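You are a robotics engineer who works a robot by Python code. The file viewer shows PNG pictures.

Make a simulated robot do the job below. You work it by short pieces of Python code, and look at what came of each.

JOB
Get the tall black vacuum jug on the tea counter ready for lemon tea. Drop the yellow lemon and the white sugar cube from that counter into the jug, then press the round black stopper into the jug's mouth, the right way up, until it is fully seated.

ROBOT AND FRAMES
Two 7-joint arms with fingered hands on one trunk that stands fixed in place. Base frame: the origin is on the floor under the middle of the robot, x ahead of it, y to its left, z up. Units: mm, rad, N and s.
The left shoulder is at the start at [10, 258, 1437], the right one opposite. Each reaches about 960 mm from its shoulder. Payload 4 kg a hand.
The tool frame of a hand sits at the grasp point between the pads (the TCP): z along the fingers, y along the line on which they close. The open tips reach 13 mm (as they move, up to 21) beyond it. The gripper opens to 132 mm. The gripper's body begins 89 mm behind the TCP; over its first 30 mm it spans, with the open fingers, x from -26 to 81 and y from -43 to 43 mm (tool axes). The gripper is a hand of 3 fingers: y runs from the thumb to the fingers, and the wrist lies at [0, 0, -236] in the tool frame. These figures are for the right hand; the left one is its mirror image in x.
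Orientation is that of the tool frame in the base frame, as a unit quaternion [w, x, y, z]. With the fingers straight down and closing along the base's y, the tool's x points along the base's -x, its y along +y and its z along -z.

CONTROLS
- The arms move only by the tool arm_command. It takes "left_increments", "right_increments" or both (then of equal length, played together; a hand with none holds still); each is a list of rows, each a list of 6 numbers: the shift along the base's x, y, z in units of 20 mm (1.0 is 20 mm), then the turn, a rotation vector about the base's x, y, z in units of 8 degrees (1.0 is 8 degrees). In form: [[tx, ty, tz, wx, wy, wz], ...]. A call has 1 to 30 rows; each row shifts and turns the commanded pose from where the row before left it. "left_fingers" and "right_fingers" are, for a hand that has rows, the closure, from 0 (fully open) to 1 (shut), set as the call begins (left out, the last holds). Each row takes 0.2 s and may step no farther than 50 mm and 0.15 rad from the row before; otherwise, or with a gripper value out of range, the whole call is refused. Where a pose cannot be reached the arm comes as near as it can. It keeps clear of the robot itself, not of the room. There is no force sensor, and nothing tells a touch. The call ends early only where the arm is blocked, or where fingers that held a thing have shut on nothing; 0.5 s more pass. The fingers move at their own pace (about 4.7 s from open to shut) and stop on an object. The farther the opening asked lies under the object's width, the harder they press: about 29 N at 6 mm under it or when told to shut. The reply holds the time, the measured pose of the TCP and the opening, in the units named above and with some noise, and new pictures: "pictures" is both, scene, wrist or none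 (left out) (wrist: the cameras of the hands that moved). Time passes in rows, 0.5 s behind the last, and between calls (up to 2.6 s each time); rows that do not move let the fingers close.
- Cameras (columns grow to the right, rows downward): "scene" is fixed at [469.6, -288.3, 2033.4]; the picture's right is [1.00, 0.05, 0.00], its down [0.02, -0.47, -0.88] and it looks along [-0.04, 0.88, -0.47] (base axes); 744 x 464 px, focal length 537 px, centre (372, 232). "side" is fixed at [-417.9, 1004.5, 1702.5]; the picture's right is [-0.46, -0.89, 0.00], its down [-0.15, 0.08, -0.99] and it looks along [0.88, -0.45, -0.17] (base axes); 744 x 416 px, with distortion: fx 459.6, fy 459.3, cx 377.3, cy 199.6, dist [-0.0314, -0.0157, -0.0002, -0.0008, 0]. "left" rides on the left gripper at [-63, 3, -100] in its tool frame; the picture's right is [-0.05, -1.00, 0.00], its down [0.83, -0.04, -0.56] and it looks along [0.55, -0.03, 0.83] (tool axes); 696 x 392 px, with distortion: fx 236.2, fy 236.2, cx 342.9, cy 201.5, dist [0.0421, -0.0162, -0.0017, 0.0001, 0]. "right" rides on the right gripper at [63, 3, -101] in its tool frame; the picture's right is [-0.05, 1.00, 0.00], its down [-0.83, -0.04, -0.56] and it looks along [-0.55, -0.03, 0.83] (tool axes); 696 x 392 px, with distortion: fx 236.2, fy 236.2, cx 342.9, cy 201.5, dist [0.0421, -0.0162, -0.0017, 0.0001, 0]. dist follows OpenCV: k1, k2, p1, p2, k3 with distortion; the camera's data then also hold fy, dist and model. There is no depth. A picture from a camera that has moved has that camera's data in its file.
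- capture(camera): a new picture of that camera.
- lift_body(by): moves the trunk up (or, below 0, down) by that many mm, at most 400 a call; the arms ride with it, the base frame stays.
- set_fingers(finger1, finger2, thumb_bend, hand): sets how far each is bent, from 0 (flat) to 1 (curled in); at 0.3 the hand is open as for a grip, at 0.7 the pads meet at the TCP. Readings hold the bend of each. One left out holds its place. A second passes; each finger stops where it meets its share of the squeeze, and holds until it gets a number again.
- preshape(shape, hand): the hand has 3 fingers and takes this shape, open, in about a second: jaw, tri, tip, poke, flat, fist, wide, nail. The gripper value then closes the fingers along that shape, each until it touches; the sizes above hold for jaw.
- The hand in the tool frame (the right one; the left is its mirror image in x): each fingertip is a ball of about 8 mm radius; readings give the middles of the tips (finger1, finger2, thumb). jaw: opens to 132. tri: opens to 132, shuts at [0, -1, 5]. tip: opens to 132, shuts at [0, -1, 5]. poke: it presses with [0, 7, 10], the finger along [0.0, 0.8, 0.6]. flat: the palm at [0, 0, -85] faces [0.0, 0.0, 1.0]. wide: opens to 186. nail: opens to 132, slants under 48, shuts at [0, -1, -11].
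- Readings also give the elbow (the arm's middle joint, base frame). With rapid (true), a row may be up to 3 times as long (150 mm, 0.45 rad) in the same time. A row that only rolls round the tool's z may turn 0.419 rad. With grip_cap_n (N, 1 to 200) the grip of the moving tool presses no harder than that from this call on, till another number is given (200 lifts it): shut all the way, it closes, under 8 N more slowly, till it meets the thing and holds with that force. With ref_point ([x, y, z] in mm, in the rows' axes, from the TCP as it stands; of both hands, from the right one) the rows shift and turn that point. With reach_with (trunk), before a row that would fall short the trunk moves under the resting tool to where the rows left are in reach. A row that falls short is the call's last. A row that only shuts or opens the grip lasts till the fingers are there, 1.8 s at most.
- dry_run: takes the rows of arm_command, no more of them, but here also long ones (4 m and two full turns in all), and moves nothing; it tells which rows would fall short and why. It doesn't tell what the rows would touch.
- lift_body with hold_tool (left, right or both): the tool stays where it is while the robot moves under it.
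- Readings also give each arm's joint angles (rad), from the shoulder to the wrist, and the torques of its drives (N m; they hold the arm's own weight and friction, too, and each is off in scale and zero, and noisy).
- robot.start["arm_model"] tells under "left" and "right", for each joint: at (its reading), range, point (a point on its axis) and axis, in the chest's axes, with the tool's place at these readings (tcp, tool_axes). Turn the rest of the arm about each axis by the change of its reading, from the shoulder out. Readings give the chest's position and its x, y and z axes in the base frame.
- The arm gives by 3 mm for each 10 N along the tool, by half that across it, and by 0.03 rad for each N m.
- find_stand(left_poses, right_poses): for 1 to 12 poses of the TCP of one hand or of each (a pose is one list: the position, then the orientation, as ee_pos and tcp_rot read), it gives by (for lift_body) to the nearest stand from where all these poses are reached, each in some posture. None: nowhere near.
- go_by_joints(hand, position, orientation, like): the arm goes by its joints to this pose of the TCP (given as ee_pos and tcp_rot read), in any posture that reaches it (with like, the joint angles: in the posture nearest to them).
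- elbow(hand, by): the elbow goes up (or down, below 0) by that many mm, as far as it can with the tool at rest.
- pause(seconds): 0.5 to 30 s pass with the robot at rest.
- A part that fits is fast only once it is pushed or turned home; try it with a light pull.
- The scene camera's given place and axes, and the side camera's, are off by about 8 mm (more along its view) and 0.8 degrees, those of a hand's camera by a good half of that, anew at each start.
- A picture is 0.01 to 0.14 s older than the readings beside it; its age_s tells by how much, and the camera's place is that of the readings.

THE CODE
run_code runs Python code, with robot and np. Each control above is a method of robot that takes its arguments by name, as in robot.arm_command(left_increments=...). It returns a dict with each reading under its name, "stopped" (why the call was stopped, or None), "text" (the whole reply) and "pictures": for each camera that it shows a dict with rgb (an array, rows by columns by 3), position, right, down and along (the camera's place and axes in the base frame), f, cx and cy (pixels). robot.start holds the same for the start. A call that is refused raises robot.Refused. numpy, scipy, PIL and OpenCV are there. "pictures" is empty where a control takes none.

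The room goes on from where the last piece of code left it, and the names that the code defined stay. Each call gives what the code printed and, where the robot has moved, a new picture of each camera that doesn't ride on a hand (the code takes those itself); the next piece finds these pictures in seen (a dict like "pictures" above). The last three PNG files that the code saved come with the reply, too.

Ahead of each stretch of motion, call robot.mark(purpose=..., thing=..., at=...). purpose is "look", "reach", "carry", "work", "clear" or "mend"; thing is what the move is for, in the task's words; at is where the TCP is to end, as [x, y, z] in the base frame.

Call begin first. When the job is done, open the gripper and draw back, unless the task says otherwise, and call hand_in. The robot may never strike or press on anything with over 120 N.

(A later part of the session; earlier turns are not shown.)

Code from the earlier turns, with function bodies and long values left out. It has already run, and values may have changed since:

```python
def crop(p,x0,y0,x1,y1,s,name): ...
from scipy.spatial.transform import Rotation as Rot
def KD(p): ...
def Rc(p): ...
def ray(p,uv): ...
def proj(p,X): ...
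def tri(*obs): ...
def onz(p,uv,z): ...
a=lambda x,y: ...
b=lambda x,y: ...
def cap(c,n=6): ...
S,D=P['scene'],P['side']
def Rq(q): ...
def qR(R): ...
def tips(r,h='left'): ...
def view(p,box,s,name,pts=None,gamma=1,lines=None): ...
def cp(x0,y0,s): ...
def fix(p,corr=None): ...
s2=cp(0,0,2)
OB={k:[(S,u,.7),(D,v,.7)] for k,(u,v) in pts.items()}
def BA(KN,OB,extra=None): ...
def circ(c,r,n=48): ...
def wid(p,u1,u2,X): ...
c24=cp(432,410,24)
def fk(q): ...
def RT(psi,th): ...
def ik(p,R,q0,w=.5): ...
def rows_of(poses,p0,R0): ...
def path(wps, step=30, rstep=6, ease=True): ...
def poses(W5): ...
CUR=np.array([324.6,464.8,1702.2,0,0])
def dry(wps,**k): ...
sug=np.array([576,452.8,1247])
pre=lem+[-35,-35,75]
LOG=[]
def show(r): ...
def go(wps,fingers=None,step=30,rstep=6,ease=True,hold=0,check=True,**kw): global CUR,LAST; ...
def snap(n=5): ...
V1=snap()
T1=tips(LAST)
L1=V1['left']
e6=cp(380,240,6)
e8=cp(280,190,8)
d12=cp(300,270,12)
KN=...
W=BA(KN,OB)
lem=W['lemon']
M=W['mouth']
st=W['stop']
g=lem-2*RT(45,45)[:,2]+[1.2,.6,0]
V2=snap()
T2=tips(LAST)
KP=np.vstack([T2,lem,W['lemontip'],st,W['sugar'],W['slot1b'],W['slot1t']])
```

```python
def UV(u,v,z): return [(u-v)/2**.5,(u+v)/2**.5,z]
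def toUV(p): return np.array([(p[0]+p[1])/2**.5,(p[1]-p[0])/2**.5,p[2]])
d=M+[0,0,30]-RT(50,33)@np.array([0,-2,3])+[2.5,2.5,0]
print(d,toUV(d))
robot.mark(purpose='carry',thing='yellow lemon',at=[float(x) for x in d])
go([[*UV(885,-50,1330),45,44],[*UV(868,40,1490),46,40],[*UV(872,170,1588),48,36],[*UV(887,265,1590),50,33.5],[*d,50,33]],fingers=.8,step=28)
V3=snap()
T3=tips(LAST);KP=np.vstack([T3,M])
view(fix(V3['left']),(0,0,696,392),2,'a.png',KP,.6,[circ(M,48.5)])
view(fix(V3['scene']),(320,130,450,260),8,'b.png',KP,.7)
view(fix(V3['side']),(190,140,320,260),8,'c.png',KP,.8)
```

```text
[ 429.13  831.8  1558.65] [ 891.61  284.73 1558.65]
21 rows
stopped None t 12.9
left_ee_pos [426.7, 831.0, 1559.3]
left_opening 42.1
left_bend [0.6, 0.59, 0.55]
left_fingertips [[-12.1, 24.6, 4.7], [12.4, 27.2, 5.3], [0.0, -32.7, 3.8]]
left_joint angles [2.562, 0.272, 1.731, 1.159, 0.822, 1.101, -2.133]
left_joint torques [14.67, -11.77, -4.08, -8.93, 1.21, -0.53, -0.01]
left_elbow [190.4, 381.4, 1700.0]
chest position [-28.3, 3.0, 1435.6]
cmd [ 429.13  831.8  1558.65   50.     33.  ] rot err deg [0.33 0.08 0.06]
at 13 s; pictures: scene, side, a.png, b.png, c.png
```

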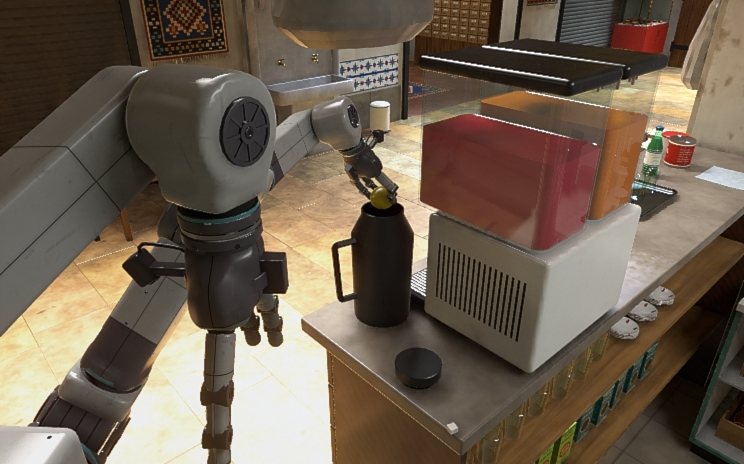

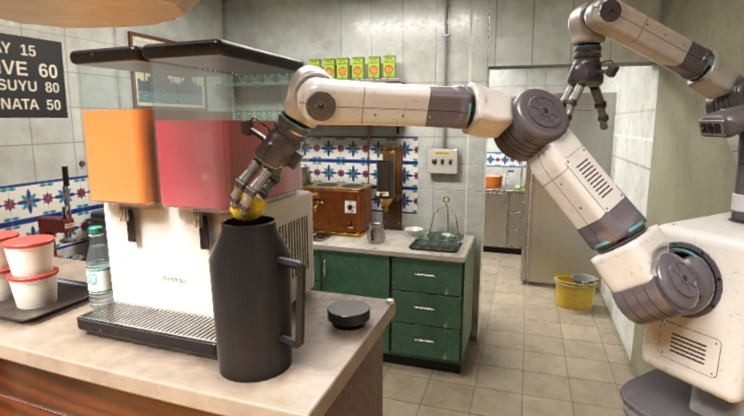

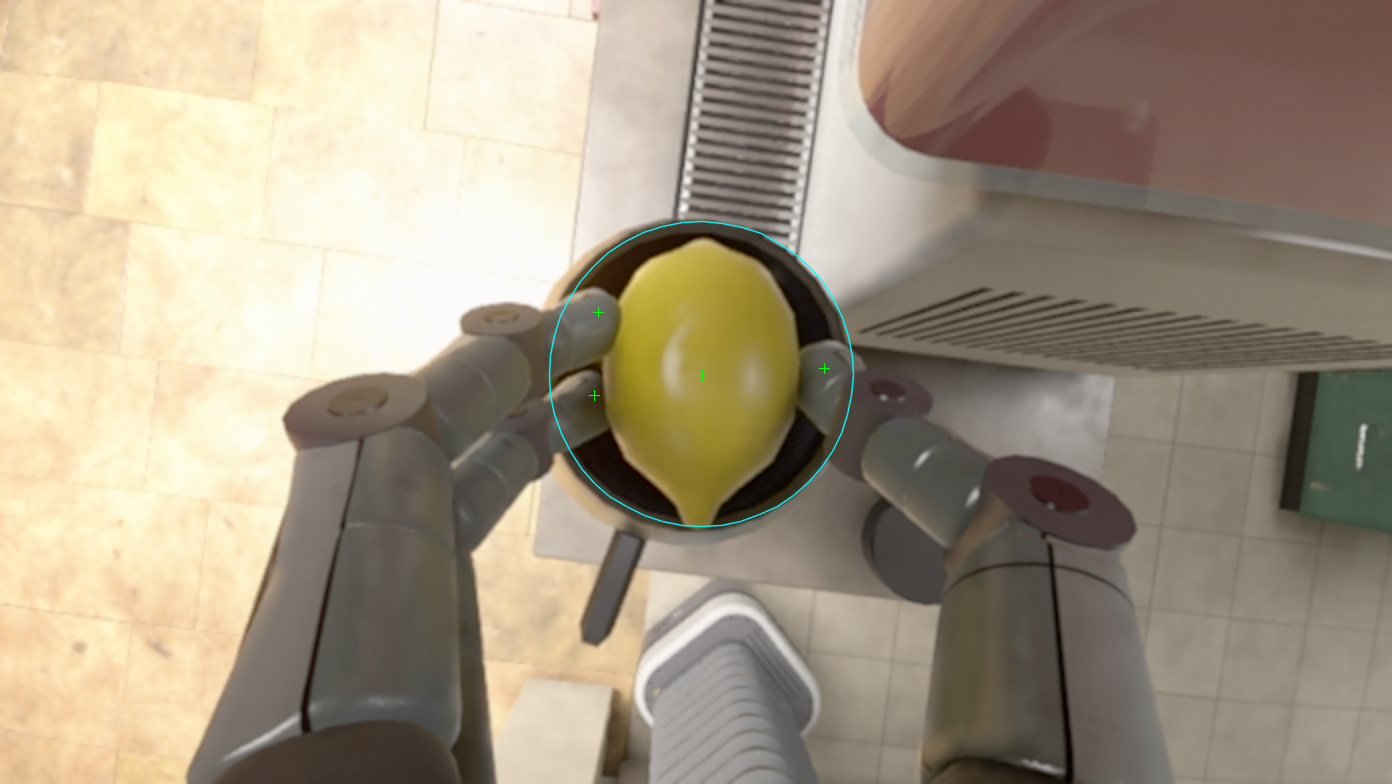

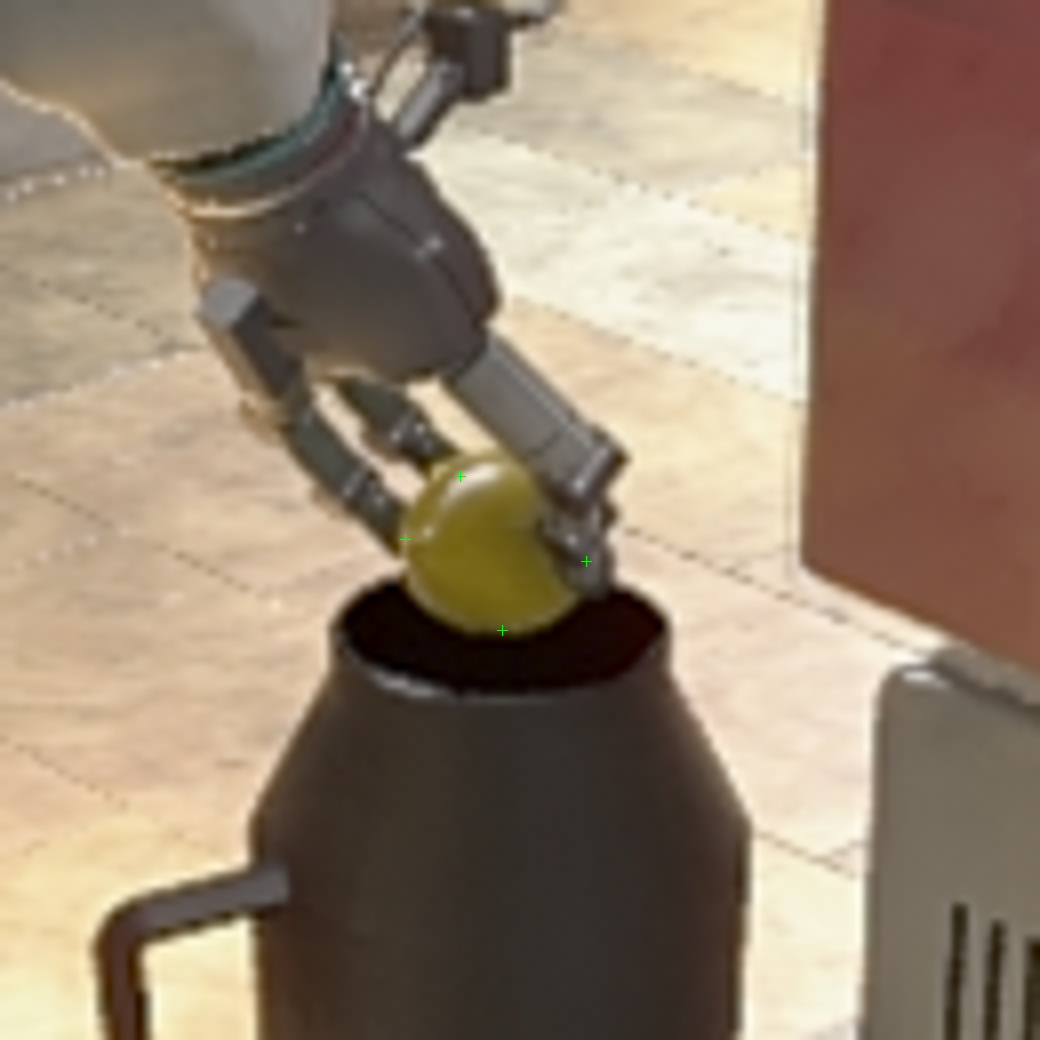

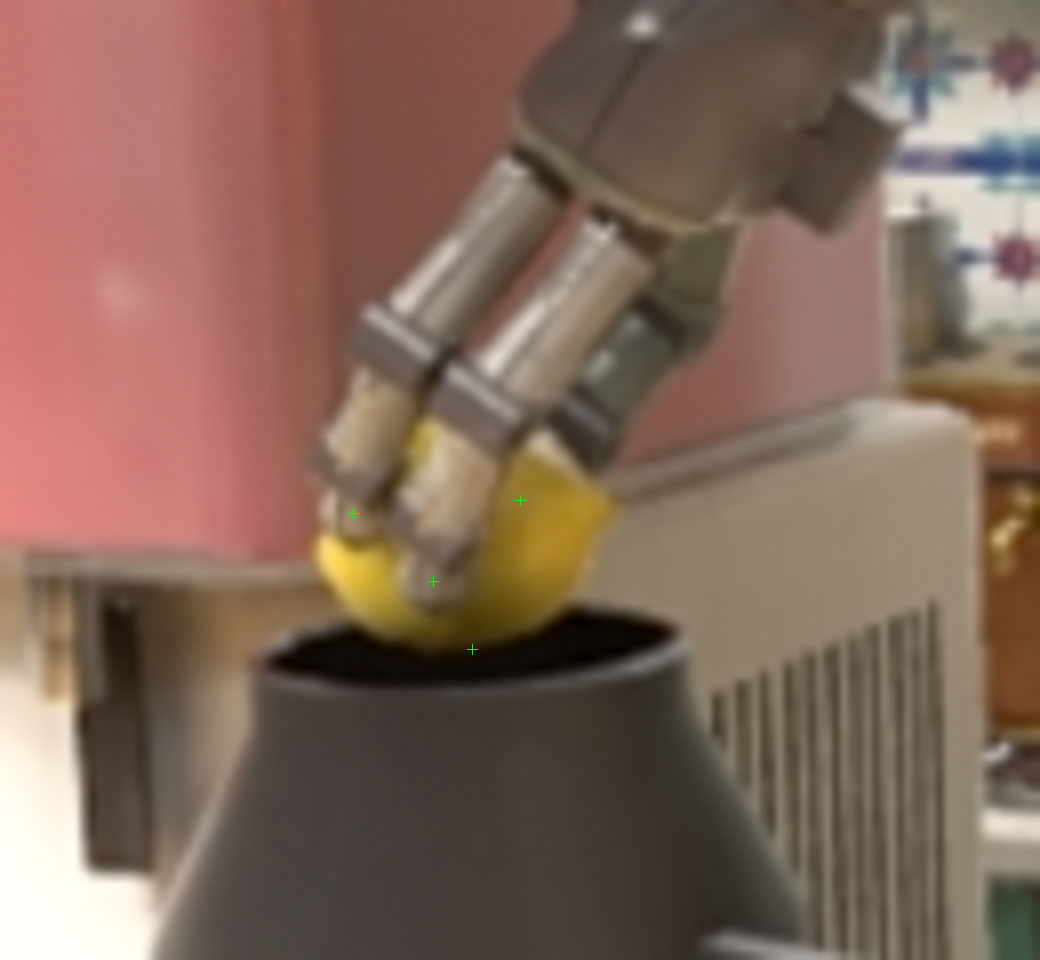

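```python
robot.mark(purpose='clear',thing='yellow lemon',at=[float(x) for x in CUR[:3]])
go([],fingers=.5,hold=1)
V4=snap()
T4=tips(LAST);KP=np.vstack([T4,M])
view(fix(V4['left']),(240,80,460,330),5,'a.png',KP,.45,[circ(M,48.5)])
view(fix(V4['scene']),(320,170,450,340),6,'b.png',np.vstack([KP,W['handletop'],W['handlebot']]),.7)
```

```text
1 rows
stopped None t 14.6
left_ee_pos [426.0, 830.0, 1559.0]
left_opening 66.0
left_bend [0.5, 0.5, 0.5]
left_fingertips [[-11.9, 41.4, 5.2], [12.1, 41.0, 5.0], [0.0, -42.8, 3.6]]
left_joint angles [2.56, 0.272, 1.733, 1.161, 0.822, 1.101, -2.131]
left_joint torques [15.11, -11.73, -3.58, -8.08, 1.12, -0.58, -0.07]
left_elbow [189.9, 378.2, 1699.2]
chest position [-28.4, 2.8, 1435.5]
cmd [ 429.13  831.8  1558.65   50.     33.  ] rot err deg [0.33 0.08 0.06]
at 15 s; pictures: scene, side, a.png, b.png
```

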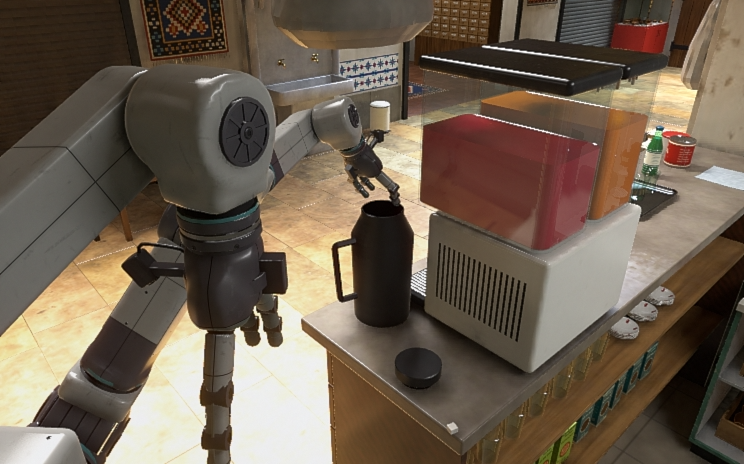

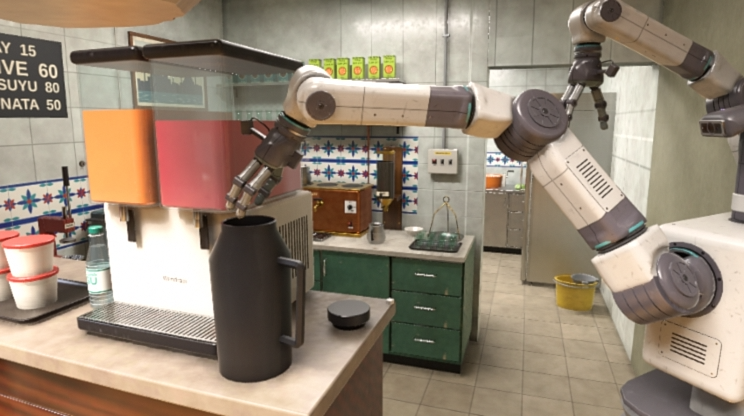

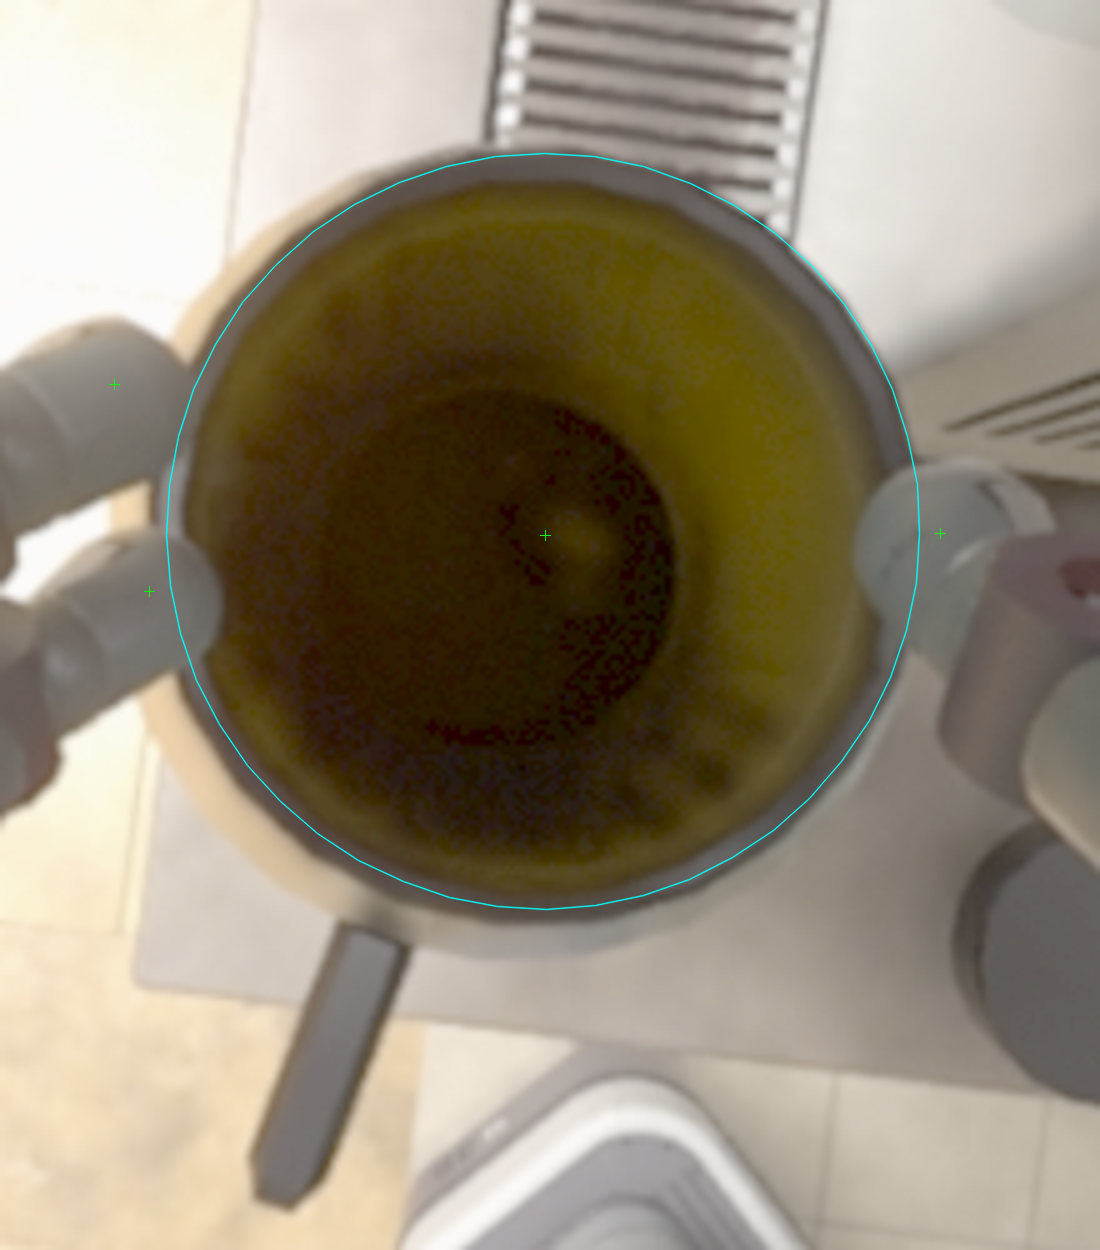

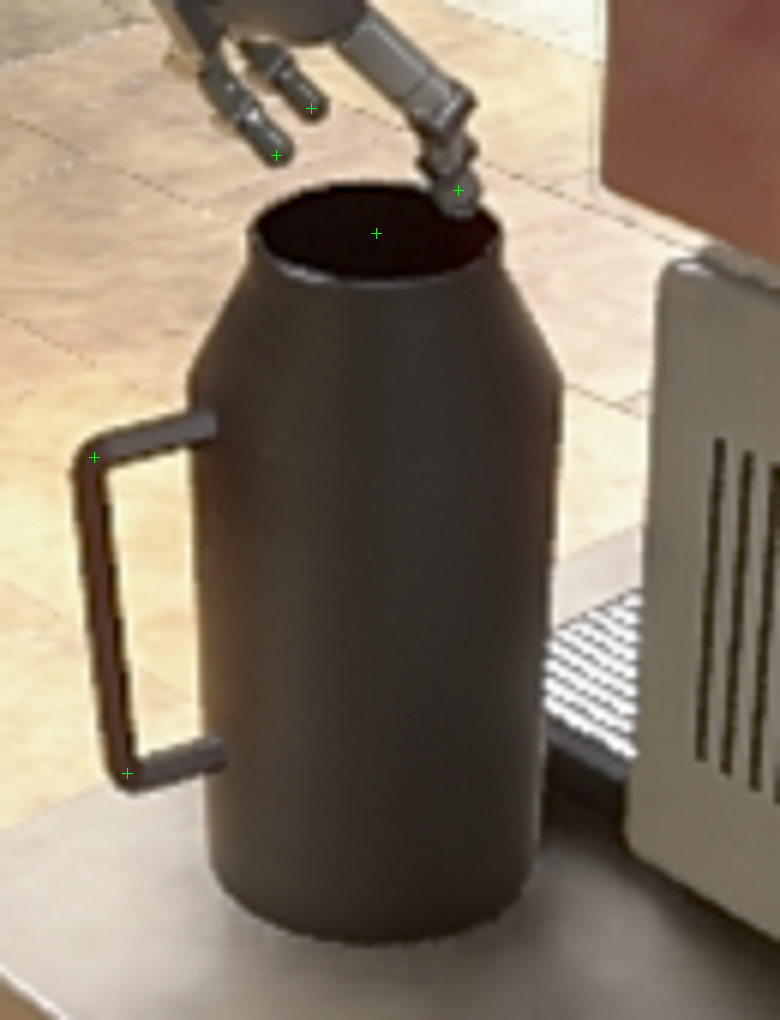

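```python
sug=W['sugar']
robot.mark(purpose='reach',thing='white sugar cube',at=[float(sug[0]),float(sug[1]),1256.])
r=robot.preshape(shape='tip',hand='left');LAST=r;show(r)
V5=snap()
view(fix(V5['left']),(0,0,696,392),2,'a.png',tips(r),.6,[circ(M,48.5)])
view(fix(V5['side']),(190,140,320,260),8,'c.png',tips(r),.8)
```

```text
stopped None t 15.5
left_ee_pos [426.0, 830.1, 1559.0]
left_opening 131.1
left_bend [0.31, 0.31, 0.32]
left_fingertips [[-12.9, 72.2, 4.9], [12.1, 72.1, 6.1], [0.2, -73.5, 4.4]]
left_joint angles [2.56, 0.272, 1.733, 1.161, 0.822, 1.101, -2.131]
left_joint torques [14.55, -11.38, -3.75, -8.31, 1.14, -0.48, -0.05]
left_elbow [189.9, 378.2, 1699.2]
chest position [-28.4, 2.9, 1435.5]
cmd [ 429.13  831.8  1558.65   50.     33.  ] rot err deg [0.33 0.08 0.06]
at 15 s; pictures: scene, side, a.png, c.png
```

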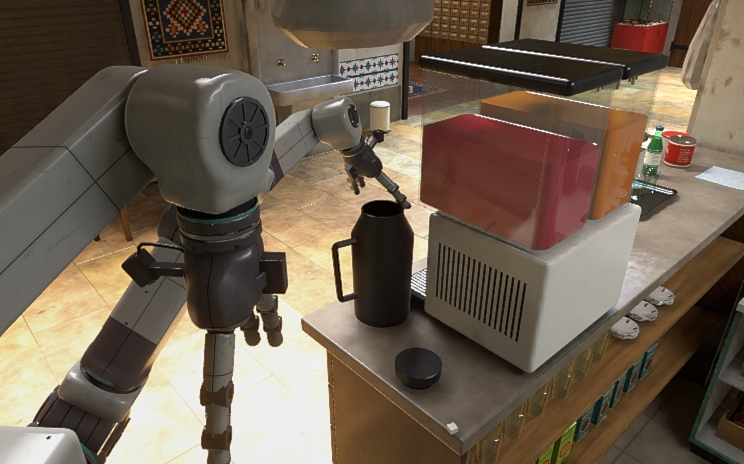

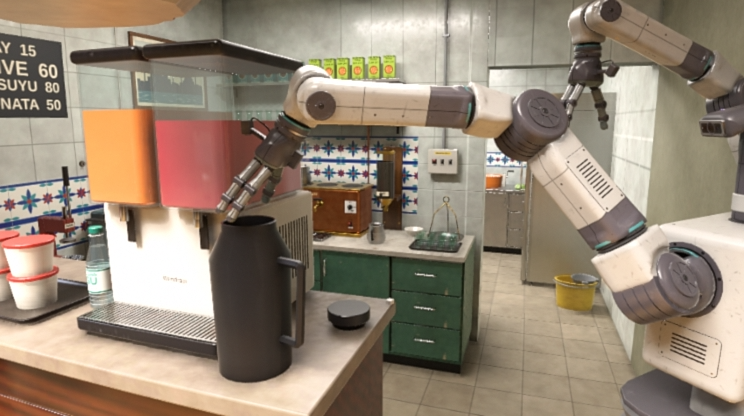

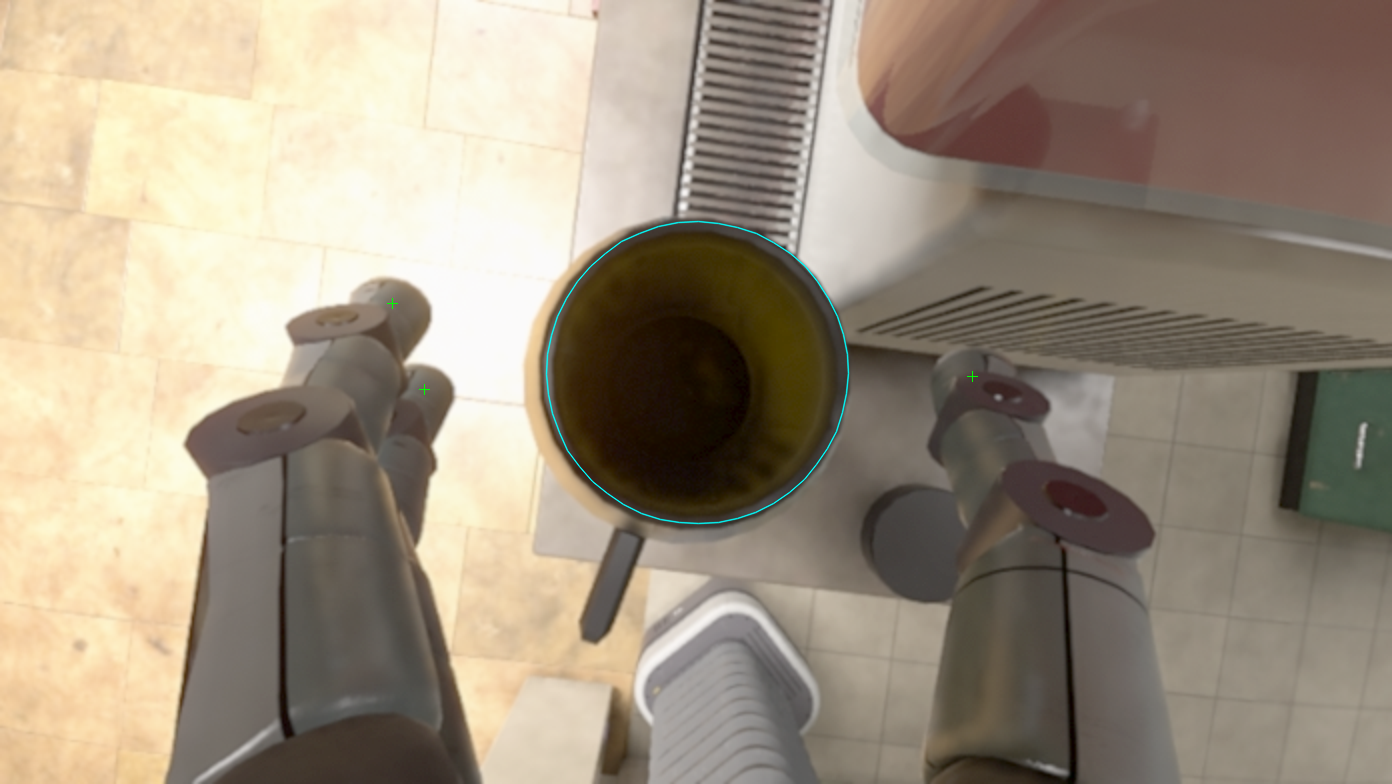

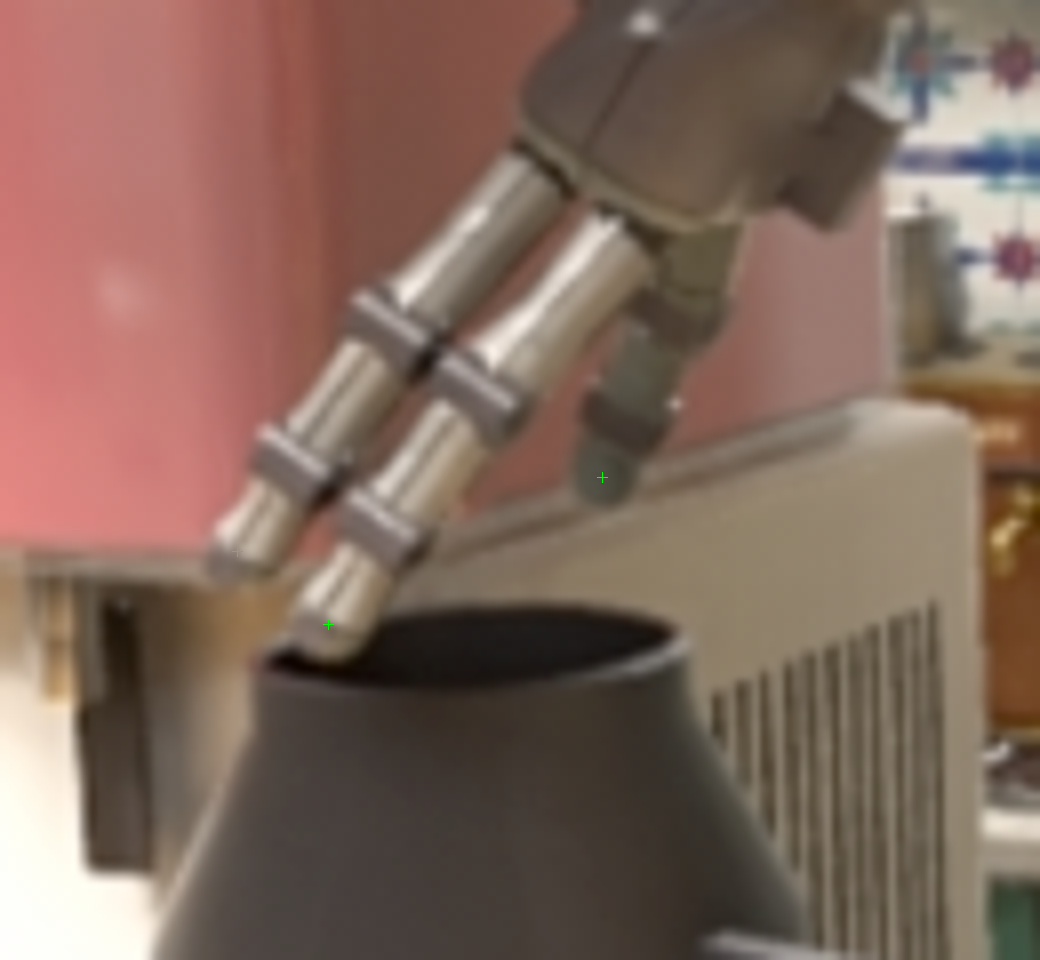

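```python
ps=[sug[0]+2,sug[1]+1,1292]
go([[*UV(850,215,1572),46,28],[*UV(770,30,1470),37,12],[*UV(733,-75,1345),32,2],[*ps,31,0]],fingers=.73,step=30)
V6=snap()
T6=tips(LAST);KP=np.vstack([T6,sug,W['corner']])
view(fix(V6['left']),(0,0,696,392),2,'a.png',KP,.8)
view(fix(V6['scene']),(400,340,510,455),9,'b.png',KP,.7)
view(fix(V6['side']),(340,230,440,330),10,'c.png',KP,.8)
```

```text
20 rows
stopped None t 19.9
left_ee_pos [573.5, 450.1, 1294.7]
left_opening 35.7
left_bend [0.59, 0.59, 0.59]
left_fingertips [[-11.9, 27.0, 5.2], [11.9, 25.9, 5.1], [0.1, -26.8, 3.7]]
left_joint angles [2.236, -0.225, 2.199, 1.504, 0.857, 1.251, -1.979]
left_joint torques [23.87, -1.69, -6.13, -5.92, 0.97, -0.19, -0.06]
left_elbow [287.4, 206.7, 1630.2]
chest position [-26.6, 0.4, 1436.2]
cmd [ 577.19  453.44 1292.     31.      0.  ] rot err deg [ 0.14 -0.08  0.07]
at 20 s; pictures: scene, side, a.png, b.png, c.png
```

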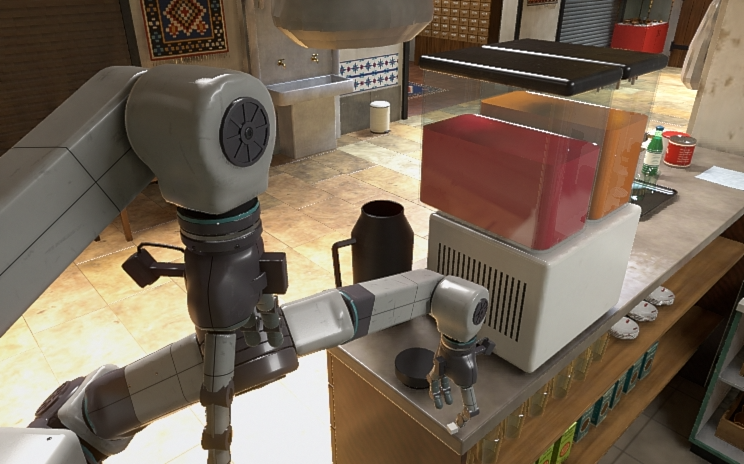

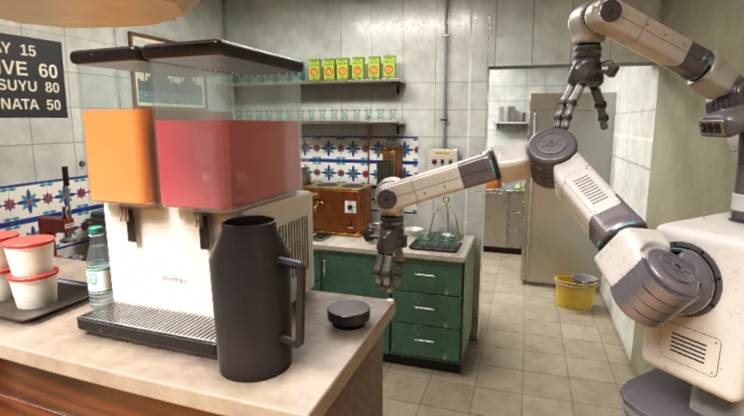

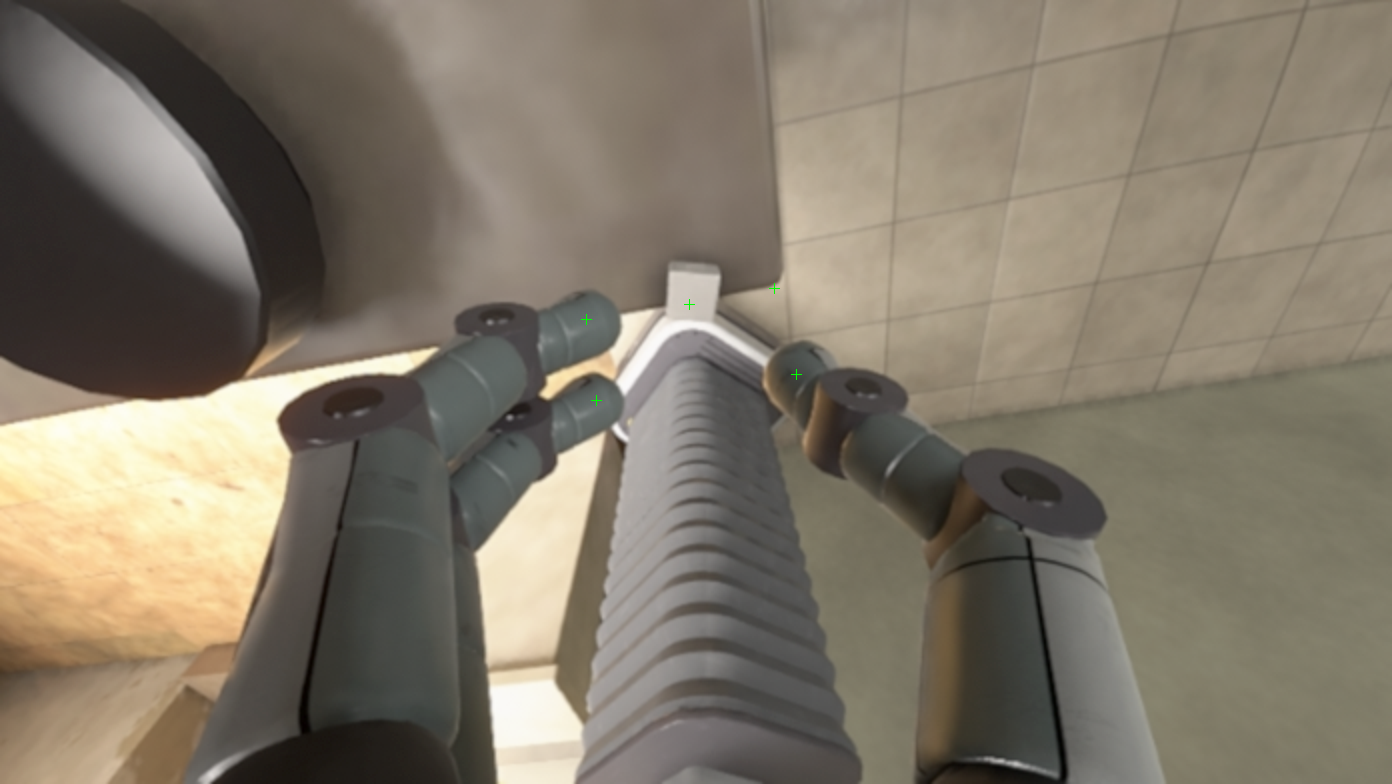

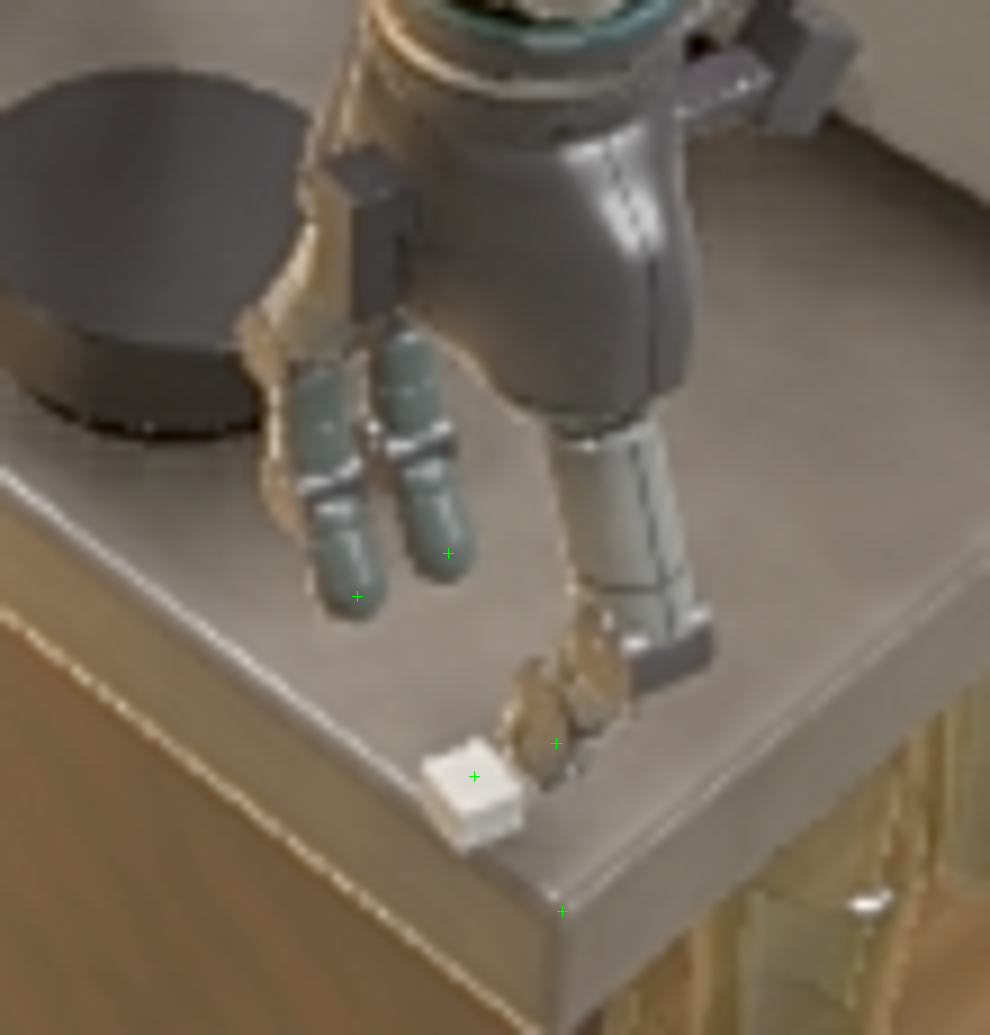

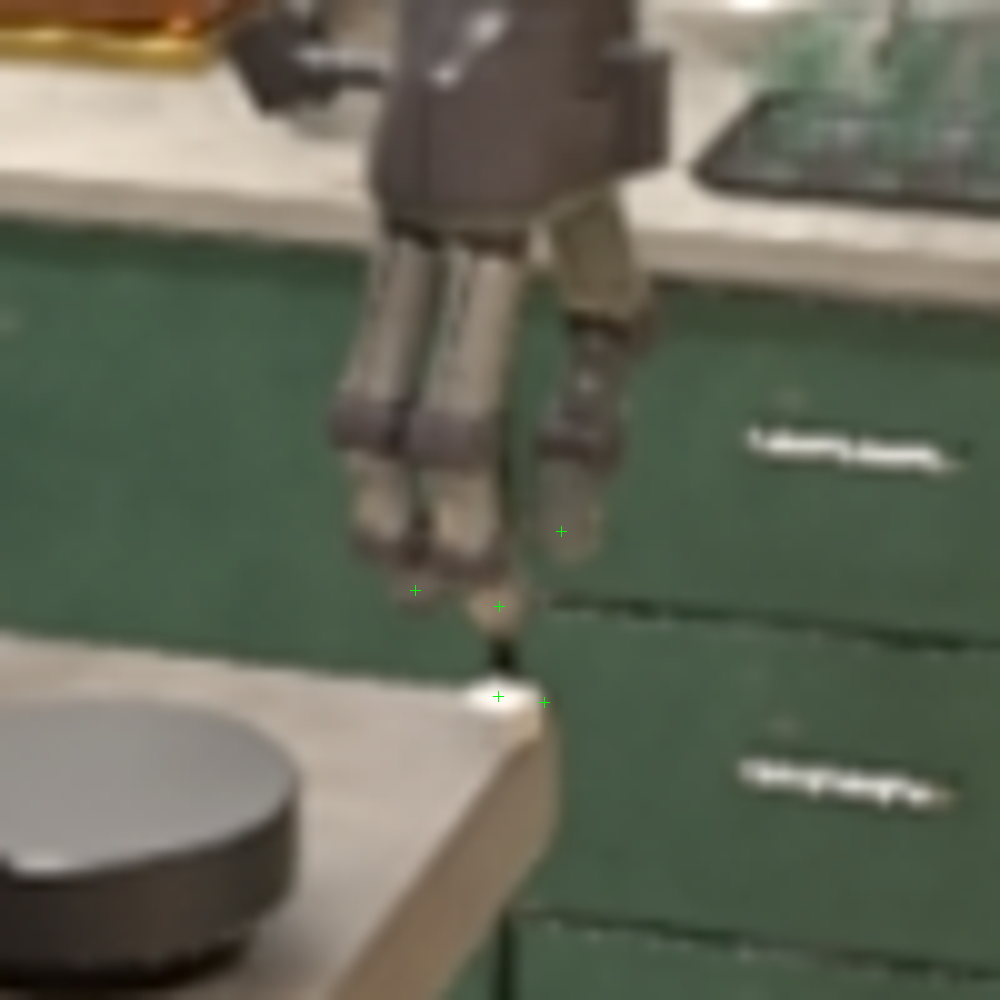

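```python
view(fix(V6['left']),(265,115,425,225),9,'a.png',None,.9)
view(fix(V1['left']),(350,335,430,392),14,'b.png',None,1)
view(fix(V5['left']),(255,95,440,335),5,'c.png',None,.55)
for V in [V1,V2,V3,V4,V5,V6]:
    r=V['r'];R=Rq(r['left_tcp_rot']);p=V['left']
    print(R.T@(p['position']-r['left_ee_pos']),R.T@p['along'], np.array(r['left_ee_pos'])-V['cur'][:3])
```

```text
[-62.98   2.27 -99.8 ] [ 0.55 -0.03  0.83] [-2.4  -0.88 -0.28]
[ -63.3     2.86 -100.64] [ 0.56 -0.03  0.83] [-1.84 -1.64  0.37]
[ -61.24    3.88 -100.57] [ 0.56 -0.03  0.83] [-2.43 -0.8   0.65]
[ -63.08    2.52 -101.52] [ 0.56 -0.03  0.83] [-3.13 -1.8   0.35]
[ -63.01    2.46 -101.56] [ 0.56 -0.03  0.83] [-3.13 -1.7   0.35]
[ -63.45    2.92 -100.84] [ 0.56 -0.03  0.83] [-3.69 -3.34  2.7 ]
at 20 s; pictures: a.png, b.png, c.png
```

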